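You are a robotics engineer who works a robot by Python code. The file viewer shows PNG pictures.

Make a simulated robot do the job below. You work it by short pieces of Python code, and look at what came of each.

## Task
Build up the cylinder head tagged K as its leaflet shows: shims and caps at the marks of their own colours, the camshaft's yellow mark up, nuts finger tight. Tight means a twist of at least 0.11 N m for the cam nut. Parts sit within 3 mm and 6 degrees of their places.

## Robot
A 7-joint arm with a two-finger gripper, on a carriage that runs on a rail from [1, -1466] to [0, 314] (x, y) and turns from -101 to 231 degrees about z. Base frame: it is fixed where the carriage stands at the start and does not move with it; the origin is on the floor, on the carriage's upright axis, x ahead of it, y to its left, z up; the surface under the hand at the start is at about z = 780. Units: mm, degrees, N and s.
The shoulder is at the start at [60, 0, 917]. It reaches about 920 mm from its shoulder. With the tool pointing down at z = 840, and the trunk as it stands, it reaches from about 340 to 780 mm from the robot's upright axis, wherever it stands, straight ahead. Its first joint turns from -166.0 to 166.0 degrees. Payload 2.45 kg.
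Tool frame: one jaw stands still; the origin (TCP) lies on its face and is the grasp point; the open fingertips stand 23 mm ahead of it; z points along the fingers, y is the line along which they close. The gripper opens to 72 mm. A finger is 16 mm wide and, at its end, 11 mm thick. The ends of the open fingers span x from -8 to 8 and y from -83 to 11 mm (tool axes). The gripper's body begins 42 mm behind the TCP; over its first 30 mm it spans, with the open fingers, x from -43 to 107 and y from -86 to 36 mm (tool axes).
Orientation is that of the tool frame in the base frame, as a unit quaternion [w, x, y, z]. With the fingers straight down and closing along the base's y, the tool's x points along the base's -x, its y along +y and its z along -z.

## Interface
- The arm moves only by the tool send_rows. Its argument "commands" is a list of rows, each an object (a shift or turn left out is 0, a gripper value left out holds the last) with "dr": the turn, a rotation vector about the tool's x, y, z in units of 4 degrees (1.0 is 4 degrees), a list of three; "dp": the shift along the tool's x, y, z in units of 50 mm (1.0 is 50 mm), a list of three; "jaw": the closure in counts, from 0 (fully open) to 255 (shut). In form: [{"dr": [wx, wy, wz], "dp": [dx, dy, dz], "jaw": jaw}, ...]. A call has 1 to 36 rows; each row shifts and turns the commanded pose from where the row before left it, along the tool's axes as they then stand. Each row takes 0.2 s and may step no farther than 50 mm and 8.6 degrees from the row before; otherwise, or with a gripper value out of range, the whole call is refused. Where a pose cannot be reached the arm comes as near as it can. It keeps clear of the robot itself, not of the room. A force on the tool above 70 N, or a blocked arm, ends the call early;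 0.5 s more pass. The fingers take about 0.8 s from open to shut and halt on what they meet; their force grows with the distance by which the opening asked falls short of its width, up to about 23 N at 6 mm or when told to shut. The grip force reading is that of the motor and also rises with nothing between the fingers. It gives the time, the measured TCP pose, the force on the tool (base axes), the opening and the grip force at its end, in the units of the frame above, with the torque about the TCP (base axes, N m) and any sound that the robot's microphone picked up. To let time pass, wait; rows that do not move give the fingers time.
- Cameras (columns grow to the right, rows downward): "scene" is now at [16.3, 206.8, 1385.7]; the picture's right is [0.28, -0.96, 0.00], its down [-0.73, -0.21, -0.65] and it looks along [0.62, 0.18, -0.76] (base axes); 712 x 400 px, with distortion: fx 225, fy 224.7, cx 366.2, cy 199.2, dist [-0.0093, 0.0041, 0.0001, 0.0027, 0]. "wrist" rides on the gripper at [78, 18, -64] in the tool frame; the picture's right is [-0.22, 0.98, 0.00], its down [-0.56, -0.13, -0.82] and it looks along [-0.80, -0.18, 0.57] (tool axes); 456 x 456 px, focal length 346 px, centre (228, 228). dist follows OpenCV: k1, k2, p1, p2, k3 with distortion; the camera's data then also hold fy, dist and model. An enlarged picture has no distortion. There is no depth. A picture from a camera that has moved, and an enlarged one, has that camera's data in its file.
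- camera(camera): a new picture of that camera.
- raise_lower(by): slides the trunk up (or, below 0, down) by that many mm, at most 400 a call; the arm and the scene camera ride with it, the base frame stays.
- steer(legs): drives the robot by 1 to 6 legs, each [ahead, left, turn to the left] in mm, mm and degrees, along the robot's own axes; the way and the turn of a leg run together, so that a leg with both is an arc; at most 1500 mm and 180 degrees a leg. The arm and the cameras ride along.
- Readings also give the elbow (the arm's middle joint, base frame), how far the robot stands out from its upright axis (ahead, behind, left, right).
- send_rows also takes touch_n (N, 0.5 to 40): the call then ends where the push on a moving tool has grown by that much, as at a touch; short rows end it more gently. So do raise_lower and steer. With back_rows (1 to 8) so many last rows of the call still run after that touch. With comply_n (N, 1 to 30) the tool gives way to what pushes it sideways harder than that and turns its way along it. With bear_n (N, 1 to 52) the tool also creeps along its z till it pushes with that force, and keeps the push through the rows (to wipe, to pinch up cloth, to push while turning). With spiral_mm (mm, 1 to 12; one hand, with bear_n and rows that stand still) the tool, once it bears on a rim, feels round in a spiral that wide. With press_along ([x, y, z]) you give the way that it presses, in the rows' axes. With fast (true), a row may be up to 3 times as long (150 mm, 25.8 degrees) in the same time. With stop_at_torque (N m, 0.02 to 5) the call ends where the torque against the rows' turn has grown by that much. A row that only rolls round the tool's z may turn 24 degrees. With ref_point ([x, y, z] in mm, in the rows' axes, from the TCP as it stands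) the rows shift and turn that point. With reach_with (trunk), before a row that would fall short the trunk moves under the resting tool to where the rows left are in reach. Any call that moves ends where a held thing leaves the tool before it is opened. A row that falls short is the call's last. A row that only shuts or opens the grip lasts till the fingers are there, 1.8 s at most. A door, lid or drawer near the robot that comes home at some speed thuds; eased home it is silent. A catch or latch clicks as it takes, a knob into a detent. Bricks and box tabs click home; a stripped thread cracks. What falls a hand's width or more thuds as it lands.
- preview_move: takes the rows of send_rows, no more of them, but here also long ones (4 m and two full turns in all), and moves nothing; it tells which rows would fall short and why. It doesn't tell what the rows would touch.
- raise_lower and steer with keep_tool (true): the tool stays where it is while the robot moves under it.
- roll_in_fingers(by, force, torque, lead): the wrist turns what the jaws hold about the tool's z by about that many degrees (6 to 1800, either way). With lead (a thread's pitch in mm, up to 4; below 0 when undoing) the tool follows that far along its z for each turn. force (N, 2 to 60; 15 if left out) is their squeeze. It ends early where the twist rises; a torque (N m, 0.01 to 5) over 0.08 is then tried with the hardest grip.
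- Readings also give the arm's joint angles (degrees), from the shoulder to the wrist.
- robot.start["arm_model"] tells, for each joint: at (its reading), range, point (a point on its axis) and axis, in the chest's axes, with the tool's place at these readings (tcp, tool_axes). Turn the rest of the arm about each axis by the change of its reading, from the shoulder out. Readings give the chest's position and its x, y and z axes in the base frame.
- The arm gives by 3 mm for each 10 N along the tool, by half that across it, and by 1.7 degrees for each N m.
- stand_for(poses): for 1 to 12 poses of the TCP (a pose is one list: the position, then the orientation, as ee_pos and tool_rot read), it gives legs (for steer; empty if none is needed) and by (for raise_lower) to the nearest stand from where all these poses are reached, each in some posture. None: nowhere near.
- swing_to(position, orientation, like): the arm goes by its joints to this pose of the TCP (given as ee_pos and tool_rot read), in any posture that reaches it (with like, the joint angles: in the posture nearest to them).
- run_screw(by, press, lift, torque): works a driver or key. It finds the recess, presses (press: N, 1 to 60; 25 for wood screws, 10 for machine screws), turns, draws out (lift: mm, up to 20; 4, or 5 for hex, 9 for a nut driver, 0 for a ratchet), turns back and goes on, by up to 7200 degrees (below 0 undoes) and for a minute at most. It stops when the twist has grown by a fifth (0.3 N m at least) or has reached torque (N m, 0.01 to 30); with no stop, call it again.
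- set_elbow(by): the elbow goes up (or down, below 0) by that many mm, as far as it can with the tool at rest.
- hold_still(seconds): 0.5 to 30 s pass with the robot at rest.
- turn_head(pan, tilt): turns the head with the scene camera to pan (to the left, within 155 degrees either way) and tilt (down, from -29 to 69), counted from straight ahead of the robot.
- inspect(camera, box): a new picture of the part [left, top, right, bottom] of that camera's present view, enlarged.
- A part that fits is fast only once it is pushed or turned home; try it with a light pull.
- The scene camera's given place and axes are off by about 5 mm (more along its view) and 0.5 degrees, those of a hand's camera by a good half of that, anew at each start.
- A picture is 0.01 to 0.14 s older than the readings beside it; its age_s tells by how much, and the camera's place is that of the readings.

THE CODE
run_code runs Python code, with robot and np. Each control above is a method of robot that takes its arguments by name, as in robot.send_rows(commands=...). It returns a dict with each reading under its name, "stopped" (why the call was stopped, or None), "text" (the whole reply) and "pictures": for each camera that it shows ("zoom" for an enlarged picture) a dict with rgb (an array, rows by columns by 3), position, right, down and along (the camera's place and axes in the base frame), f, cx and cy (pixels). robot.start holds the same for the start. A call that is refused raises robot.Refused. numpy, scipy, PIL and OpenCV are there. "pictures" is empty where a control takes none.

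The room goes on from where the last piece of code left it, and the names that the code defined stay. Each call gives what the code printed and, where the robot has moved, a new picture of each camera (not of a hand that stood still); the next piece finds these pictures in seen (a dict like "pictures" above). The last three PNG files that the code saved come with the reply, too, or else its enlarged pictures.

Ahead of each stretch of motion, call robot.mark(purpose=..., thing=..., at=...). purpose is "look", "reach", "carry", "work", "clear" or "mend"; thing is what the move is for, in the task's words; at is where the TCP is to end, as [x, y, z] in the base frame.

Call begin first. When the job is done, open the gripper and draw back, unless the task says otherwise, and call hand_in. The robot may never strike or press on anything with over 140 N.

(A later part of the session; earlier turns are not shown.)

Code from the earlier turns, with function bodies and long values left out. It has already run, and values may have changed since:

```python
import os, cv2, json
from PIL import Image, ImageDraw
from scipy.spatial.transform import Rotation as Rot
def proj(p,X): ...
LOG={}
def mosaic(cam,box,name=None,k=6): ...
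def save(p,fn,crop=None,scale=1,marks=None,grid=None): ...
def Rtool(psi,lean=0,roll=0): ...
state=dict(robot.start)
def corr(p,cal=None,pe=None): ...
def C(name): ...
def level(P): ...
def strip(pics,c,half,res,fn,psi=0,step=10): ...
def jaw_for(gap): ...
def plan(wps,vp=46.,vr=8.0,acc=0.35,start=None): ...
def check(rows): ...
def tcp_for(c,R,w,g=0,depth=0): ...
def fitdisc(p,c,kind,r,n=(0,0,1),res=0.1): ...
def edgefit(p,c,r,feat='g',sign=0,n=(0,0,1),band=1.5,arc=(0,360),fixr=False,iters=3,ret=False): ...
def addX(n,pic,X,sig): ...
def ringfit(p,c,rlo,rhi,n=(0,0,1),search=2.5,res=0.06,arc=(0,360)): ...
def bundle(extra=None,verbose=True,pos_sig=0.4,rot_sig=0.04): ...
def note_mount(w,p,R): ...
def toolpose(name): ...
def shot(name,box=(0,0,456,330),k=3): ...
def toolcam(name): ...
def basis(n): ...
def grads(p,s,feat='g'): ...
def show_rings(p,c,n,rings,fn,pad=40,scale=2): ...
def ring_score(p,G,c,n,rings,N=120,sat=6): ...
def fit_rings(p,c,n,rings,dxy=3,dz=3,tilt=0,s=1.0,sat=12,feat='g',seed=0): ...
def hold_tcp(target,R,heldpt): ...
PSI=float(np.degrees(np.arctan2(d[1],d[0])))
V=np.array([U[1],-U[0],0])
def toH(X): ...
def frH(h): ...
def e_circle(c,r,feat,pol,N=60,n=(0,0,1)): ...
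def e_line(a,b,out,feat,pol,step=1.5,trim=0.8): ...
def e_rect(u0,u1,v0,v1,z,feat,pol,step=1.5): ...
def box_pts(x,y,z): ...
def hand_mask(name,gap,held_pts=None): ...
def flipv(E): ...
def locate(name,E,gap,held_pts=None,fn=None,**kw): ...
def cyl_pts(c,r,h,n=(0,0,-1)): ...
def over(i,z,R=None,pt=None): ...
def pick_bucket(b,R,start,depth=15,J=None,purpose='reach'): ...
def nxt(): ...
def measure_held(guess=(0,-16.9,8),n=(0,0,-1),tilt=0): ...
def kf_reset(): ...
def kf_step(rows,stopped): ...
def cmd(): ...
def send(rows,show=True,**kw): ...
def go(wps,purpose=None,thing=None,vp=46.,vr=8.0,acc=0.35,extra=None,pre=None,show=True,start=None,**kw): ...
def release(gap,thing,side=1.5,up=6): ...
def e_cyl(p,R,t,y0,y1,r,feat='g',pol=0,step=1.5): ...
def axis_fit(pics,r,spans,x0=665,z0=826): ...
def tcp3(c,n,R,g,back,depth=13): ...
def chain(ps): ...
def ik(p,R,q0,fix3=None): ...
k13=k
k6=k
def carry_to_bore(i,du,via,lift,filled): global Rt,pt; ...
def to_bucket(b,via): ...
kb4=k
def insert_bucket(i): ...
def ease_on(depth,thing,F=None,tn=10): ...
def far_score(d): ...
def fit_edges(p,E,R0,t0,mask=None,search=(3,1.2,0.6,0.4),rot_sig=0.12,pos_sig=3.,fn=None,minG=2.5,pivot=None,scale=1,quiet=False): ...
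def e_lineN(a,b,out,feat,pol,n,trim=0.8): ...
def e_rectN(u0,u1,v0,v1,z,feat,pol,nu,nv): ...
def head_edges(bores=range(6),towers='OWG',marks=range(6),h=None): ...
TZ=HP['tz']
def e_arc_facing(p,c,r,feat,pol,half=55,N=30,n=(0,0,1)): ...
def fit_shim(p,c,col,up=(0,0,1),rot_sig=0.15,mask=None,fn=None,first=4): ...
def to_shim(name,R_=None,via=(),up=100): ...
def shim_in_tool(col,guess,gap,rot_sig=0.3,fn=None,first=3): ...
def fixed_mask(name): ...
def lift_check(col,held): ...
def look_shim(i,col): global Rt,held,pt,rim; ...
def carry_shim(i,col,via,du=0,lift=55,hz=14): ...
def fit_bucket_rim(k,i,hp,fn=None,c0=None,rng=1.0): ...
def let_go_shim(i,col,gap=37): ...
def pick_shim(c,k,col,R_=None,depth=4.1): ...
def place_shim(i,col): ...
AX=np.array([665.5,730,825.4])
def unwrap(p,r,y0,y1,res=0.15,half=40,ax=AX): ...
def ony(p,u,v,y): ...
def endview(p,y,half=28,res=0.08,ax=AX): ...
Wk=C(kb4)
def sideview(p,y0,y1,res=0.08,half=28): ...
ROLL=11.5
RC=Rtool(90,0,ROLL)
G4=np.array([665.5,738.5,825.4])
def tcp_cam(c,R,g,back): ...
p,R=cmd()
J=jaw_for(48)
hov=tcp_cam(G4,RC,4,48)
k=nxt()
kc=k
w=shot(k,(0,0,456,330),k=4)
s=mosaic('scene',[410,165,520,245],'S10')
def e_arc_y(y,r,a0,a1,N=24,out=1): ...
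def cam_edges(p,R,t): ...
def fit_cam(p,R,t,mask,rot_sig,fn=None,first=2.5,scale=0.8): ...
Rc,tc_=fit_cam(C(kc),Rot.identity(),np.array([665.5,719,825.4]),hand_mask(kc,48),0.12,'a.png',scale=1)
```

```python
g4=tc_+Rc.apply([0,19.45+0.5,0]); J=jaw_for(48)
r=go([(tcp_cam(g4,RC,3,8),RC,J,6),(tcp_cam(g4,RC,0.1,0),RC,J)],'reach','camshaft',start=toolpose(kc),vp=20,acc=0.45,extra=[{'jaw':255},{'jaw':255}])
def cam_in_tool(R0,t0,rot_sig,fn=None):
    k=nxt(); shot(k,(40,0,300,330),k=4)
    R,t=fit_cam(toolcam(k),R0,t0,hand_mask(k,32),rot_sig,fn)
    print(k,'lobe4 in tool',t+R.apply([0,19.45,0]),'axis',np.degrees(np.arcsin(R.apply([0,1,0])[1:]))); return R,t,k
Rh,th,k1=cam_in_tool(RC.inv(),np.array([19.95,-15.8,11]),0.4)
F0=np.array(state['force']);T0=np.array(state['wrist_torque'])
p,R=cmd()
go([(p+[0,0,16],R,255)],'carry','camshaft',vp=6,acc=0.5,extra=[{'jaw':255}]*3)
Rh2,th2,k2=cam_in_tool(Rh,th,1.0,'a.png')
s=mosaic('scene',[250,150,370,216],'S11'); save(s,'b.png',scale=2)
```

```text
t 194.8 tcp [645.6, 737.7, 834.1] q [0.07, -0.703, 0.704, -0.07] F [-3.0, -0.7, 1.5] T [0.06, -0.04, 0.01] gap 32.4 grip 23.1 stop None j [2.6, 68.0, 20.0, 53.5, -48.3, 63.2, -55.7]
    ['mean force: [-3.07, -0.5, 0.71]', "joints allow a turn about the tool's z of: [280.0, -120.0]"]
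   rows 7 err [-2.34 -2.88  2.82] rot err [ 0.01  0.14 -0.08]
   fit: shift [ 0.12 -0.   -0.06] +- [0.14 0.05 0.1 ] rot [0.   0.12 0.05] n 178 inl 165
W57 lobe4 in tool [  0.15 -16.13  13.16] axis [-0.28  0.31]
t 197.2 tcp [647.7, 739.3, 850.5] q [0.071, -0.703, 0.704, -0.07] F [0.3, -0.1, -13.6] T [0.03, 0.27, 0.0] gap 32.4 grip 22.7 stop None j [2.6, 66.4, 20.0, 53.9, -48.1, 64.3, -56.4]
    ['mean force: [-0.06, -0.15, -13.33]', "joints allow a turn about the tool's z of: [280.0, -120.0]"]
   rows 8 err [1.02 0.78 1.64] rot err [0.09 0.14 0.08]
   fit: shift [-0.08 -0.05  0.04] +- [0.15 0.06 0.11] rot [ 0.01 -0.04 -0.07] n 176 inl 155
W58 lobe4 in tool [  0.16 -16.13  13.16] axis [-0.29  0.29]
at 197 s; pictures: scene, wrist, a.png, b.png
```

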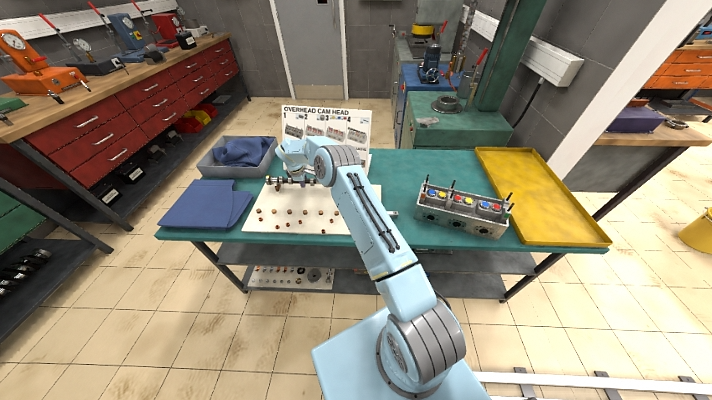

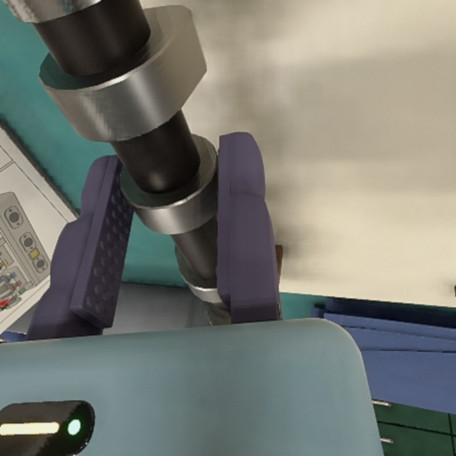

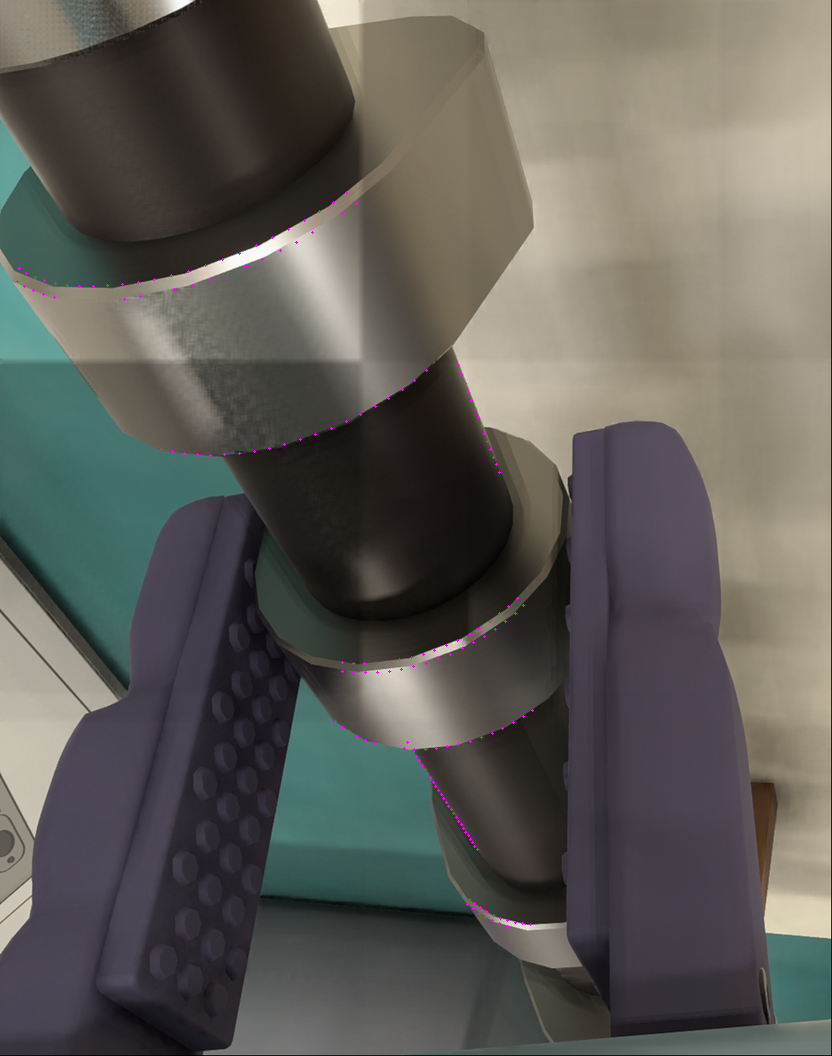

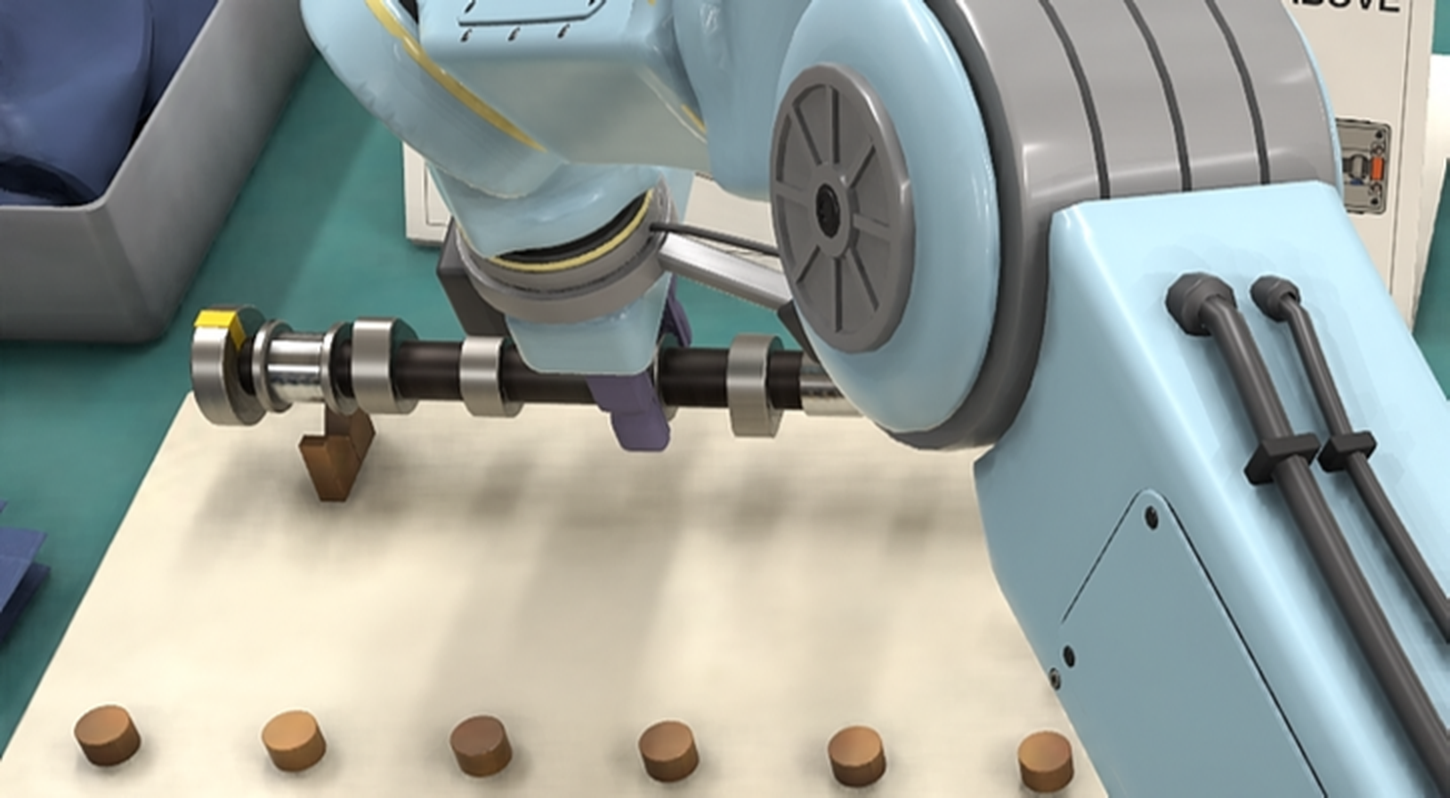

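```python
def endview_m(p,R,t,y,half=24,res=0.06):
    g=np.arange(-half,half,res)+res/2; Xx,Zz=np.meshgrid(g,-g); X=R.apply(np.stack([Xx,np.full_like(Xx,y),Zz],-1).reshape(-1,3))+t
    uv=proj(p,X).reshape(len(g),len(g),2).astype(np.float32)-.5; im=np.ascontiguousarray(cv2.remap(p['rgb'],uv[...,0],uv[...,1],cv2.INTER_CUBIC)); m=len(g)//2
    for r in (10.75,16.1,21.3):
        for a in np.radians(np.arange(0,360,5)): cv2.circle(im,(int(m+r/res*np.cos(a)),int(m+r/res*np.sin(a))),2 if round(np.degrees(a))%30==0 else 1,(255,0,255),-1)
    cv2.drawMarker(im,(m,m),(255,0,255),cv2.MARKER_CROSS,14); return im
Image.fromarray(np.hstack([endview_m(C(kc),Rc,tc_,12.45),endview_m(toolcam(k2),Rh2,th2,12.45)])).save('a.png')
def markview(p,ax,y0,y1,res=0.1):
    cam=p['position']-ax; a=np.arctan2(cam[2],cam[0]); nr=np.array([-np.sin(a),0,np.cos(a)]); ys=np.arange(y1,y0,-res); ss=np.arange(-30,30,res)
    X=ax+ys[None,:,None]*np.array([0,1,0])+ss[:,None,None]*nr
    uv=proj(p,X.reshape(-1,3)).reshape(len(ss),len(ys),2).astype(np.float32)-.5; im=np.ascontiguousarray(cv2.remap(p['rgb'],uv[...,0],uv[...,1],cv2.INTER_CUBIC))
    for s_ in range(-28,29,2): y=int((s_+30)/res); cv2.line(im,(0,y),(8,y),(255,0,255),1); cv2.putText(im,str(s_),(10,y+4),0,0.35,(255,0,255),1)
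    print('view',np.degrees(a)); return im
Image.fromarray(np.hstack([markview(corr(LOG['S6']),AX,120,185),markview(corr(LOG['S11']),AX+[1,0,15.5],120,185)])).save('b.png')
```

```text
view 137.31646025300816
view 138.02235176633792
at 197 s; pictures: a.png, b.png
```

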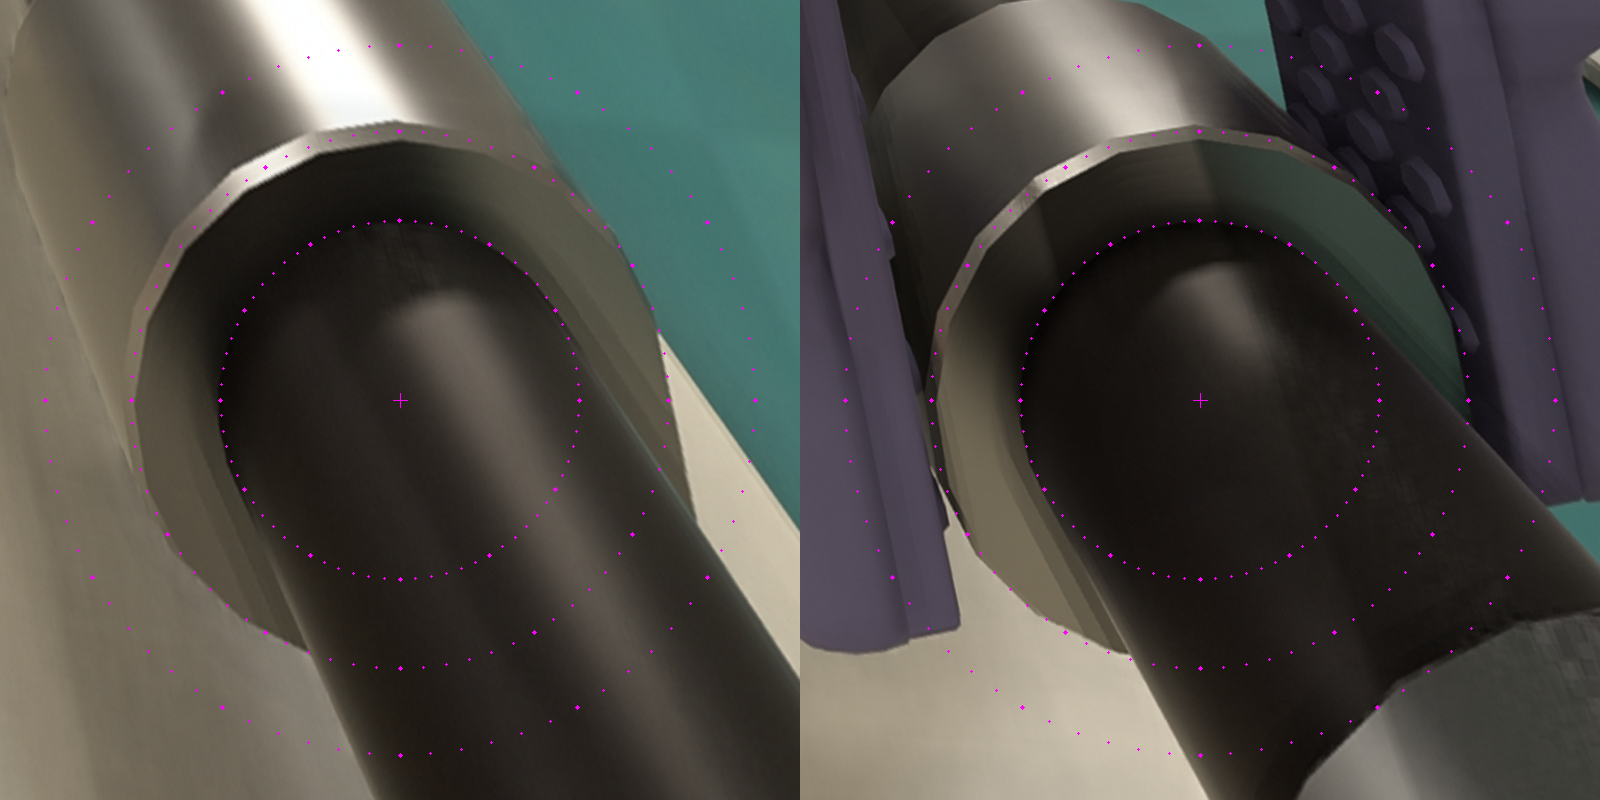

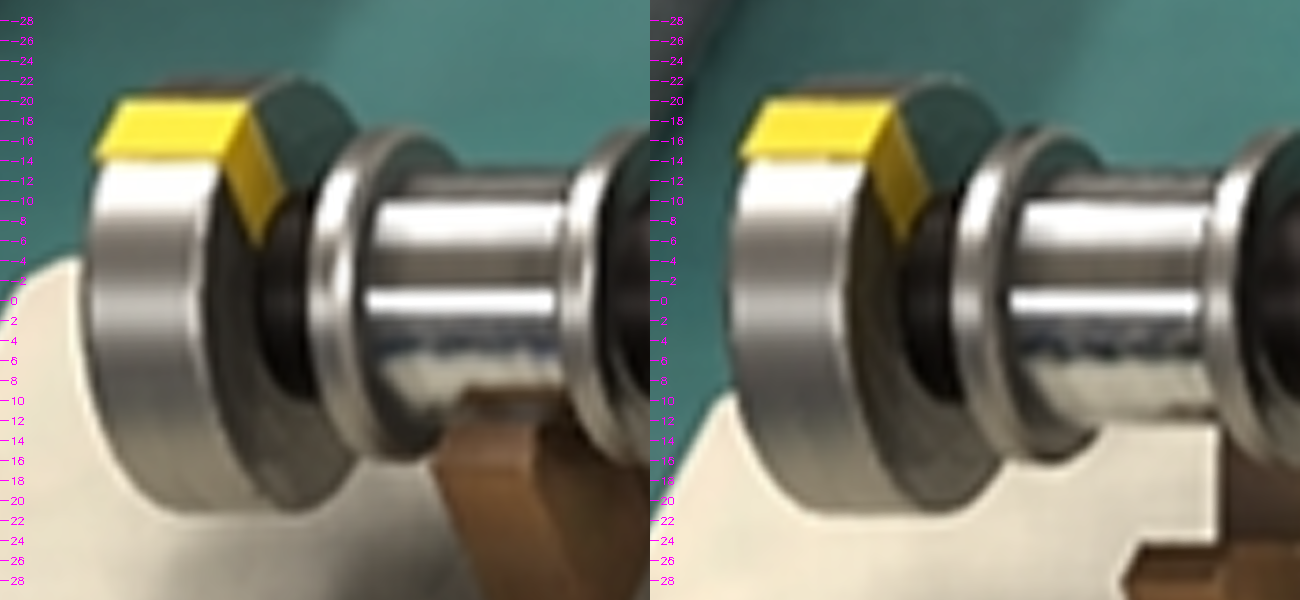

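```python
RCF=Rot.from_euler('z',PSI+90,degrees=True)
def cam_tcp(h,Rh,th,du=0,dv=0):
    Rt=RCF*Rh.inv(); return frH([du,dv,TZ+h])-Rt.apply(th), Rt
hv,Rf=cam_tcp(30,Rh2,th2); print(hv,np.degrees((Rf*Rtool(PSI-180,0,ROLL).inv()).as_rotvec()))
p,R=cmd()
wps=[(p+[-6,-8,42],Rtool(86,0,ROLL),255,35),((605,520,965),Rtool(20,0,ROLL),255,100),((572,300,1008),Rtool(-52,0,ROLL),255,90),(hv+[0,0,62],Rf,255,30),(hv,Rf,255)]
rows,poses=plan(wps,vp=34,vr=7.6,acc=0.25,start=cmd()); print(len(rows))
for pp,RR in poses:
    ends=np.array([pp+RR.apply(th2+Rh2.apply([0,y,0])) for y in np.linspace(-155,179,60)]); hh=toH(ends)
    near=(np.abs(hh[:,0])<185)&(np.abs(hh[:,1])<55)
    print(np.round(pp),'flange',np.round(ends[-1]),'over head: axis z',np.round(hh[near,2].min()) if near.any() else '-', 'max|v|',np.round(np.abs(hh[:,1]).max()))
```

```text
[546.37  77.53 946.18] [-0.22  0.06  0.34]
32
[646. 737. 856.] flange [668. 896. 846.] over head: axis z - max|v| 108.0
[644. 733. 871.] flange [669. 891. 861.] over head: axis z - max|v| 105.0
[640. 721. 889.] flange [675. 878. 879.] over head: axis z - max|v| 96.0
[636. 703. 901.] flange [690. 854. 890.] over head: axis z - max|v| 74.0
[632. 679. 909.] flange [705. 822. 899.] over head: axis z - max|v| 69.0
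[628. 656. 918.] flange [719. 788. 907.] over head: axis z - max|v| 89.0
[624. 632. 926.] flange [731. 751. 916.] over head: axis z - max|v| 108.0
[620. 608. 934.] flange [742. 712. 924.] over head: axis z - max|v| 127.0
[616. 584. 942.] flange [750. 672. 932.] over head: axis z - max|v| 145.0
[612. 560. 950.] flange [757. 629. 940.] over head: axis z - max|v| 161.0
[608. 536. 957.] flange [761. 586. 947.] over head: axis z - max|v| 175.0
[604. 512. 963.] flange [762. 542. 953.] over head: axis z - max|v| 188.0
[601. 490. 969.] flange [761. 499. 959.] over head: axis z - max|v| 199.0
[597. 467. 975.] flange [757. 455. 964.] over head: axis z - max|v| 206.0
[594. 444. 980.] flange [751. 412. 969.] over head: axis z - max|v| 212.0
[590. 422. 984.] flange [742. 369. 974.] over head: axis z - max|v| 214.0
[587. 399. 989.] flange [730. 327. 978.] over head: axis z - max|v| 213.0
[583. 376. 993.] flange [716. 286. 983.] over head: axis z - max|v| 209.0
[580. 353. 997.] flange [700. 246. 987.] over head: axis z - max|v| 203.0
[ 577.  330. 1000.] flange [682. 209. 990.] over head: axis z 109.0 max|v| 193.0
[ 574.  307. 1003.] flange [662. 173. 993.] over head: axis z 112.0 max|v| 180.0
[ 570.  279. 1005.] flange [640. 135. 995.] over head: axis z 115.0 max|v| 164.0
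[ 566.  249. 1007.] flange [617.  97. 997.] over head: axis z 116.0 max|v| 144.0
[ 563.  219. 1008.] flange [594.  61. 998.] over head: axis z 117.0 max|v| 123.0
[ 559.  189. 1008.] flange [569.  28. 998.] over head: axis z 117.0 max|v| 99.0
[ 556.  158. 1008.] flange [545.  -2. 998.] over head: axis z 117.0 max|v| 73.0
[ 552.  128. 1008.] flange [521. -29. 998.] over head: axis z 118.0 max|v| 47.0
[ 549.   99. 1007.] flange [497. -54. 998.] over head: axis z 117.0 max|v| 19.0
[547.  80. 993.] flange [482. -67. 983.] over head: axis z 102.0 max|v| 0.0
[546.  78. 969.] flange [482. -69. 960.] over head: axis z 79.0 max|v| 0.0
[546.  78. 954.] flange [482. -69. 944.] over head: axis z 63.0 max|v| 0.0
[546.  78. 946.] flange [482. -69. 936.] over head: axis z 56.0 max|v| 0.0
at 197 s; pictures: none, as the robot has not moved
```

```python
go(wps,'carry','camshaft',vp=34,vr=7.6,acc=0.25)
k=nxt(); w=shot(k,(0,0,456,330),k=4); kk=k
Rh3,th3=fit_cam(toolcam(k),Rh2,th2,hand_mask(k,32),0.6)
print('lobe4 in tool',th3+Rh3.apply([0,19.45,0]),'axis',np.degrees(np.arcsin(Rh3.apply([0,1,0])[1:])))
def cam_hulls(R,t):
    out=[]
    for y0,y1,r in [(-60,140,11.3),(-58,-38,13.5)]+[(y-7,y+7,21.5 if y==115.25 else 17) for y in (-19.45,19.45,76.35,115.25)]:
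        a=np.radians(np.arange(0,360,15)); out.append(R.apply(np.array([[r*np.cos(b),y,r*np.sin(b)] for b in a for y in (y0,y1)]))+t)
    for y,ang in ((-19.45,217),(19.45,323),(76.35,337)):
        a=np.radians(np.arange(0,360,15)); c=15.4*np.array([np.cos(np.radians(ang)),0,np.sin(np.radians(ang))])
        out.append(R.apply(np.array([[r*np.cos(b),yy,r*np.sin(b)]+cc for b in a for yy in (y-7,y+7) for r,cc in ((16.5,np.zeros(3)),(6.8,c))]))+t)
    return out
pt,Rt=locate(k,head_edges(bores=[]),32,cam_hulls(Rh3,th3),fn='a.png',scale=0.85)
def cam_report(pt,Rt,Rh,th):
    for nm,y in (('orange',-143.7),('white',-47.9),('lobe4',19.45),('green',143.7)): print(nm,toH(pt+Rt.apply(th+Rh.apply([0,y,0])))-[-y,0,TZ])
    up=(Rt*Rh).apply([0,0,1]); print('mark toward v',np.degrees(np.arcsin(up@V)))
cam_report(pt,Rt,Rh3,th3)
s=mosaic('scene',[410,150,530,245],'S12'); save(s,'b.png',scale=1.6)
```

```text
t 204.1 tcp [547.5, 77.9, 946.7] q [-0.077, 0.798, 0.595, -0.064] F [0.6, 0.1, -13.1] T [-0.1, -0.28, 0.04] gap 32.4 grip 22.4 stop None j [44.5, 45.6, -21.8, 81.6, -9.4, 78.8, 46.4]
    ["joints allow a turn about the tool's z of: [210.0, -250.0]"]
   rows 32 err [1.13 0.37 0.52] rot err [-0.37  0.08  0.33]
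   fit: shift [-0.12 -0.04  0.07] +- [0.15 0.06 0.11] rot [ 0.   -0.11 -0.07] n 179 inl 161
lobe4 in tool [  0.23 -16.1   13.23] axis [-0.32  0.13]
   fit: shift [ 0.93  0.04 -1.31] +- [0.21 0.12 0.41] rot [-0.02 -0.   -0.  ] n 116 inl 116
orange [-0.68 -0.26 29.49]
white [-0.67  0.3  30.34]
lobe4 [-0.67  0.7  30.94]
green [-0.66  1.43 32.04]
mark toward v 0.04735936840041832
at 204 s; pictures: scene, wrist, a.png, b.png
```

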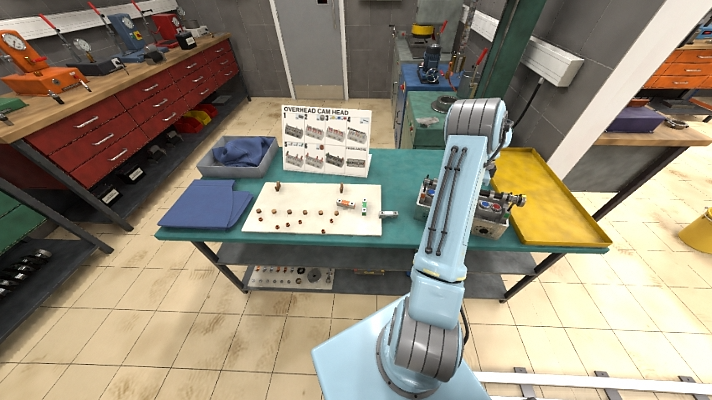

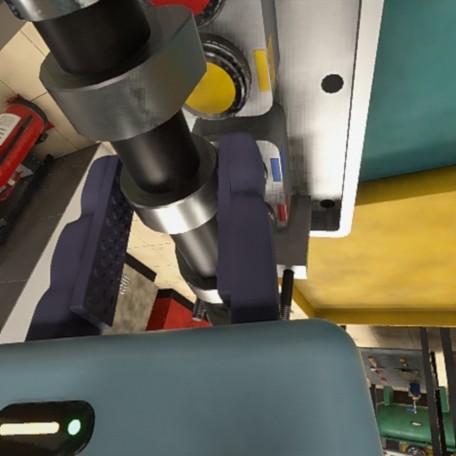

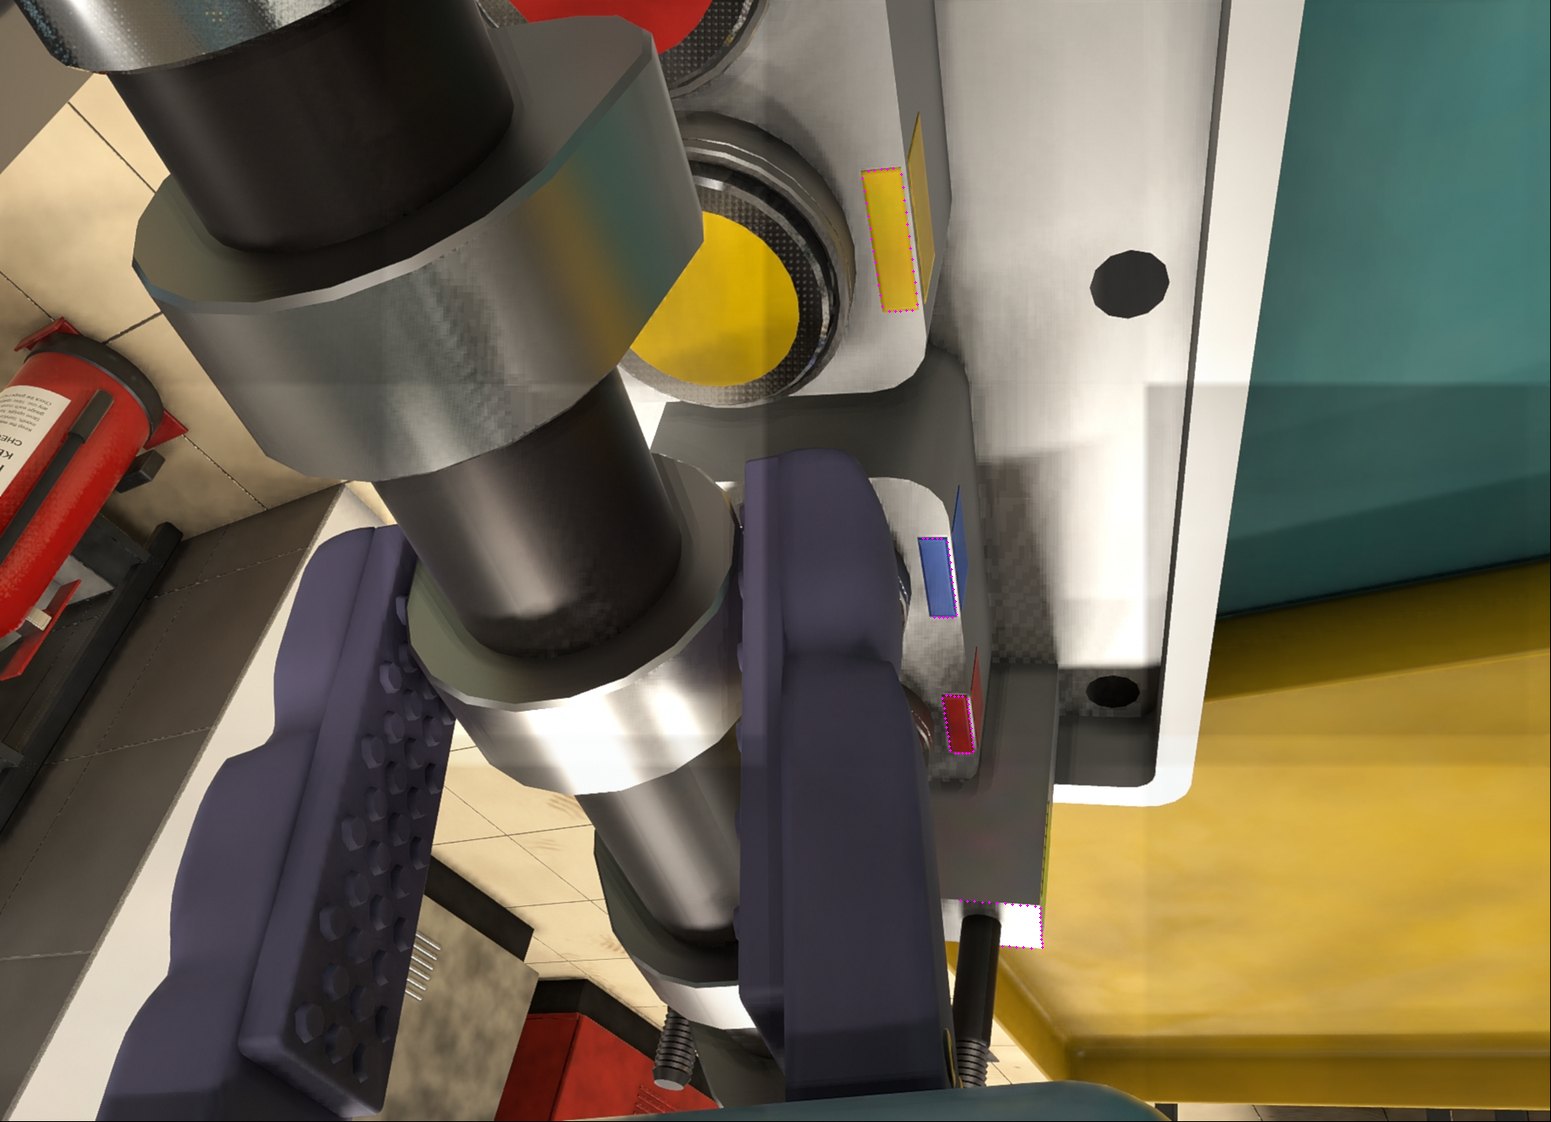

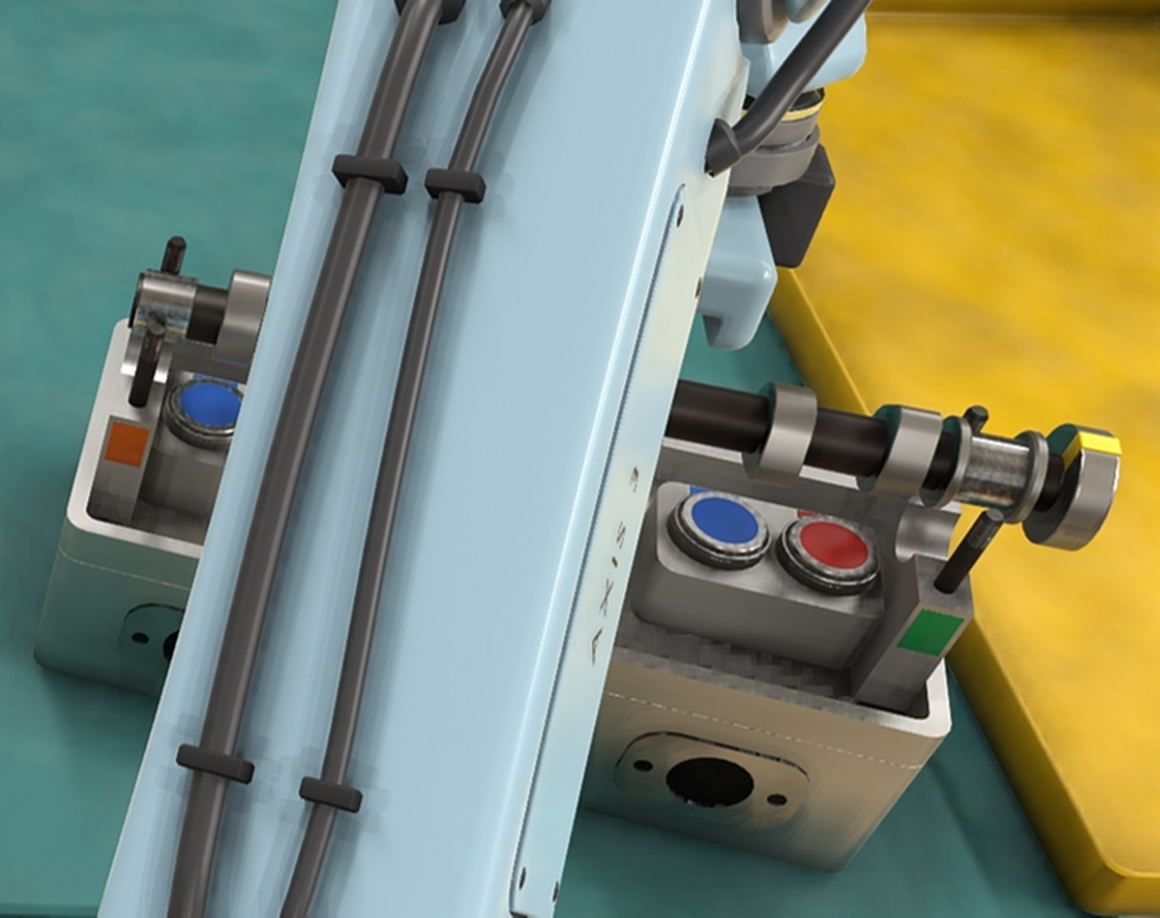

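```python
p1,Rf=cam_tcp(15,Rh3,th3); p2,_=cam_tcp(-3,Rh3,th3)
r=go([(p1,Rf,255,3),(p2,Rf,255)],'carry','camshaft',start=(pt,Rt),vp=3.5,vr=0.5,acc=0.5,touch_n=8)
k=nxt(); w=shot(k,(0,0,456,330),k=4)
Rh4,th4=fit_cam(toolcam(k),Rh3,th3,hand_mask(k,32),0.6)
print('lobe4 in tool',th4+Rh4.apply([0,19.45,0]),'axis',np.degrees(np.arcsin(Rh4.apply([0,1,0])[1:])))
pt,Rt=locate(k,head_edges(bores=[]),32,cam_hulls(Rh4,th4),fn='a.png',scale=0.6)
cam_report(pt,Rt,Rh4,th4)
s=mosaic('scene',[410,160,530,235],'S13'); save(s,'b.png',scale=1.8)
```

```text
t 207.2 tcp [547.5, 78.3, 916.4] q [-0.082, 0.801, 0.59, -0.058] F [0.2, 1.0, -12.1] T [-0.07, -0.2, -0.03] gap 32.4 grip 22.5 stop stopped in row 12: the force on the tool changed by as much as was asked; the commanded pose now lies on the row's line, as far along as the tool got j [45.0, 48.0, -21.2, 82.8, -6.4, 75.0, 47.4]
    ["joints allow a turn about the tool's z of: [210.0, -250.0]", "stopped in row 12: the force on the tool changed by as much as was asked; the commanded pose now lies on the row's line, as far along as the tool got"]
   rows 12 err [1.17 0.86 3.14] rot err [ 0.28 -0.05 -0.42]
   fit: shift [-0.23 -0.14  0.15] +- [0.16 0.07 0.11] rot [ 0.   -0.14 -0.12] n 177 inl 150
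lobe4 in tool [  0.19 -16.15  13.27] axis [-0.34  0.1 ]
   fit: shift [-0.13  0.21 -0.48] +- [0.28 0.27 0.49] rot [ 0.    0.   -0.03] n 40 inl 40
orange [0.88 1.35 0.9 ]
white [0.88 0.79 0.63]
lobe4 [0.88 0.41 0.45]
green [ 0.88 -0.31  0.1 ]
mark toward v 0.19261327262933103
at 207 s; pictures: scene, wrist, a.png, b.png
```

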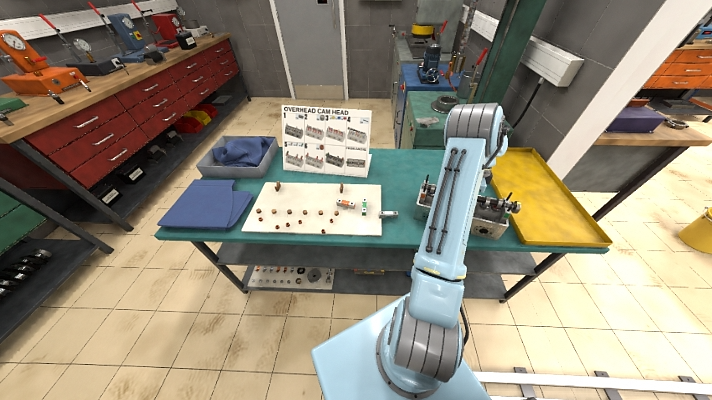

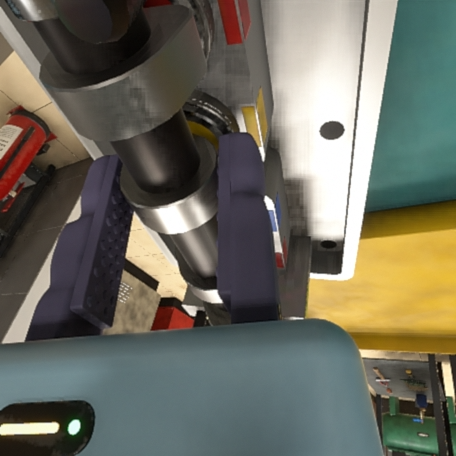

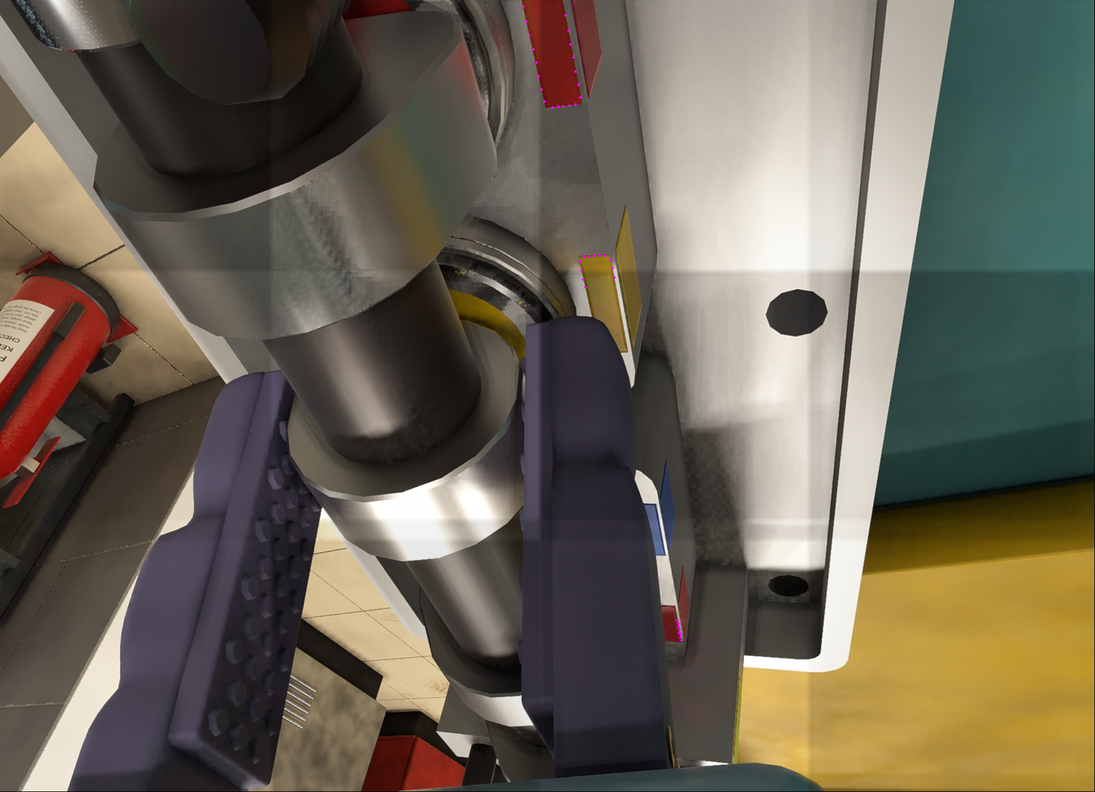

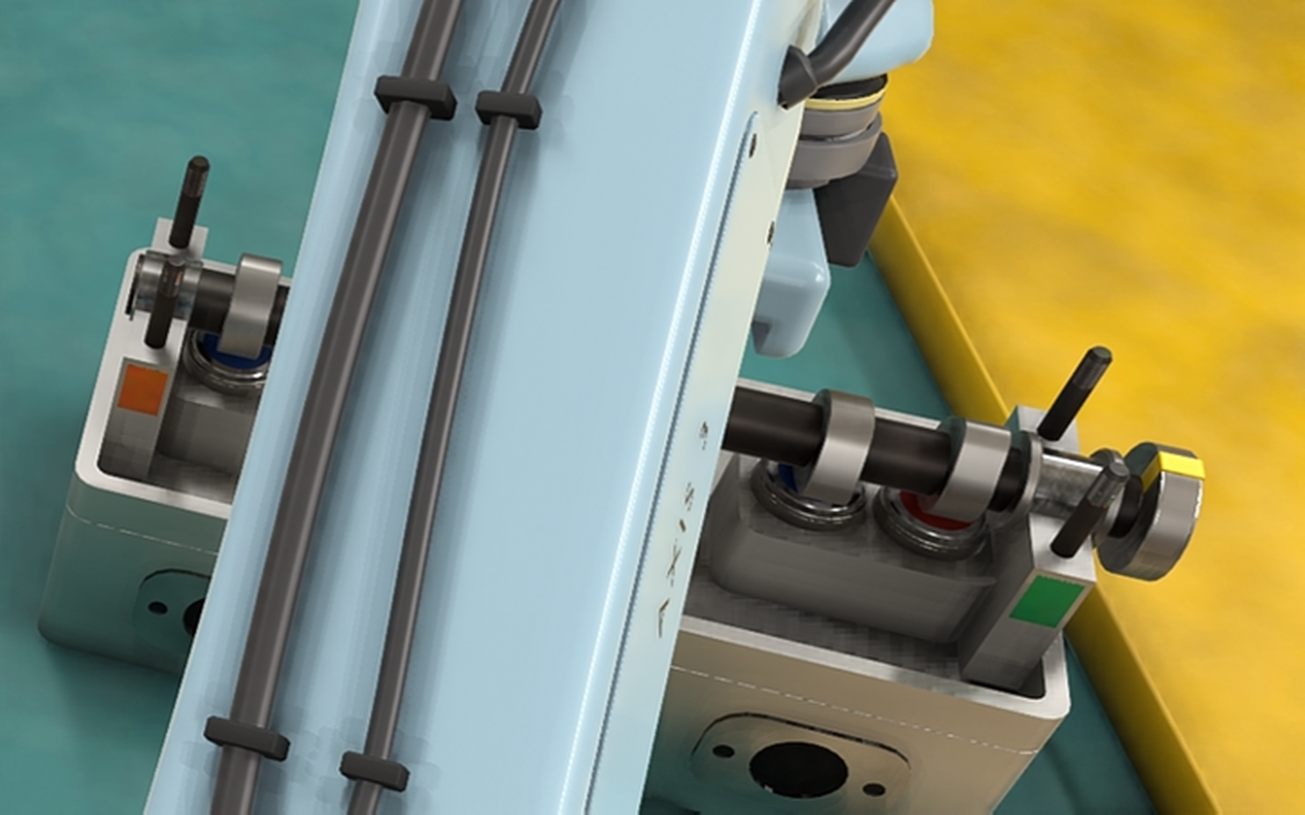

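```python
p,R=cmd()
r=go([(p+[0,0,-2.0]-0.3*V,R,255)],'carry','camshaft',vp=1.2,acc=1,extra=[{'jaw':255}]*2)
```

```text
t 208.3 tcp [547.2, 78.2, 916.4] q [-0.083, 0.801, 0.59, -0.058] F [3.5, 0.5, -6.9] T [-0.06, -0.14, -0.17] gap 32.4 grip 23.3 stop None j [45.0, 48.0, -21.2, 82.8, -6.4, 75.0, 47.3]
    ['mean force: [2.55, 0.89, -7.18]', "joints allow a turn about the tool's z of: [210.0, -260.0]"]
   rows 5 err [-0.01 -0.19  2.  ] rot err [ 0.09  0.07 -0.01]
at 208 s; pictures: scene, wrist
```

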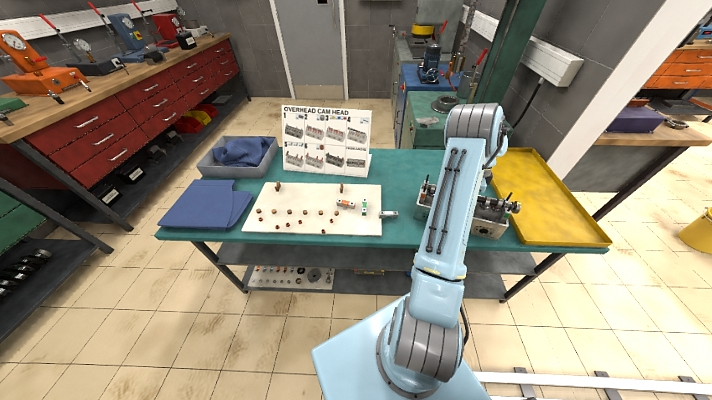

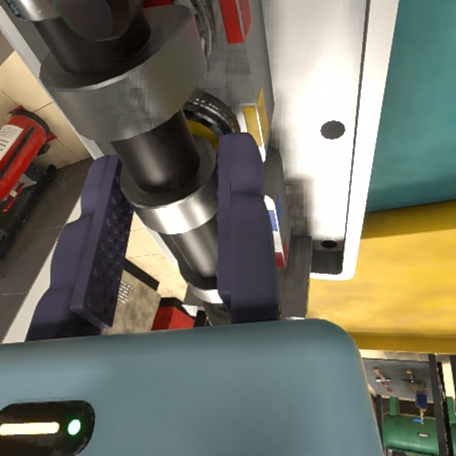

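```python
p,R=cmd(); J=jaw_for(42)
robot.mark(purpose='clear',thing='camshaft',at=[round(float(v),1) for v in p+R.apply([0,3,-34])])
send([{'dp':[0,0.5/50,0],'jaw':255},{'dp':[0,0.8/50,0],'jaw':J},{'dp':[0,1.7/50,-1/50],'jaw':J},{'dp':[0,0,-13/50]},{'dp':[0,0,-20/50]}])
k=nxt(); w=shot(k,(0,0,456,330),k=4); kcs=k
p,R=LOG[k]['tcp'],LOG[k]['R']; Rn=R.inv()*RCF; tn=R.inv().apply(frH([0,0,TZ])-p)
Rh5,th5=fit_cam(toolcam(k),Rn,tn,hand_mask(k,42),0.25,'a.png',scale=0.7)
pt,Rt=locate(k,head_edges(bores=[]),42,cam_hulls(Rh5,th5))
cam_report(pt,Rt,Rh5,th5)
Image.fromarray(np.hstack([endview_m(C(kc),Rc,tc_,12.45),endview_m(LOG[k]['true'],RCF,pt+Rt.apply(th5),12.45)])).save('c.png')
s=mosaic('scene',[410,160,530,235],'S14'); save(s,'b.png',scale=1.8)
```

```text
t 210.3 tcp [555.3, 75.8, 947.4] q [-0.082, 0.801, 0.59, -0.057] F [0.2, -0.2, -0.2] T [0.0, 0.0, -0.03] gap 41.8 grip 0.1 stop None j [44.9, 46.8, -21.7, 79.3, -9.0, 80.7, 46.0]
    ["joints allow a turn about the tool's z of: [210.0, -250.0]"]
   fit: shift [ 0.05 -0.03 -0.02] +- [0.1  0.05 0.11] rot [-0.    0.07 -0.  ] n 218 inl 191
   fit: shift [-0.55  0.42 -0.89] +- [0.15 0.15 0.39] rot [ 0.01 -0.01  0.01] n 67 inl 66
orange [0.34 0.53 0.61]
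white [0.34 0.24 0.34]
lobe4 [0.34 0.03 0.16]
green [ 0.34 -0.35 -0.19]
mark toward v 0.010423584455750368
at 210 s; pictures: scene, wrist, a.png, c.png, b.png
```

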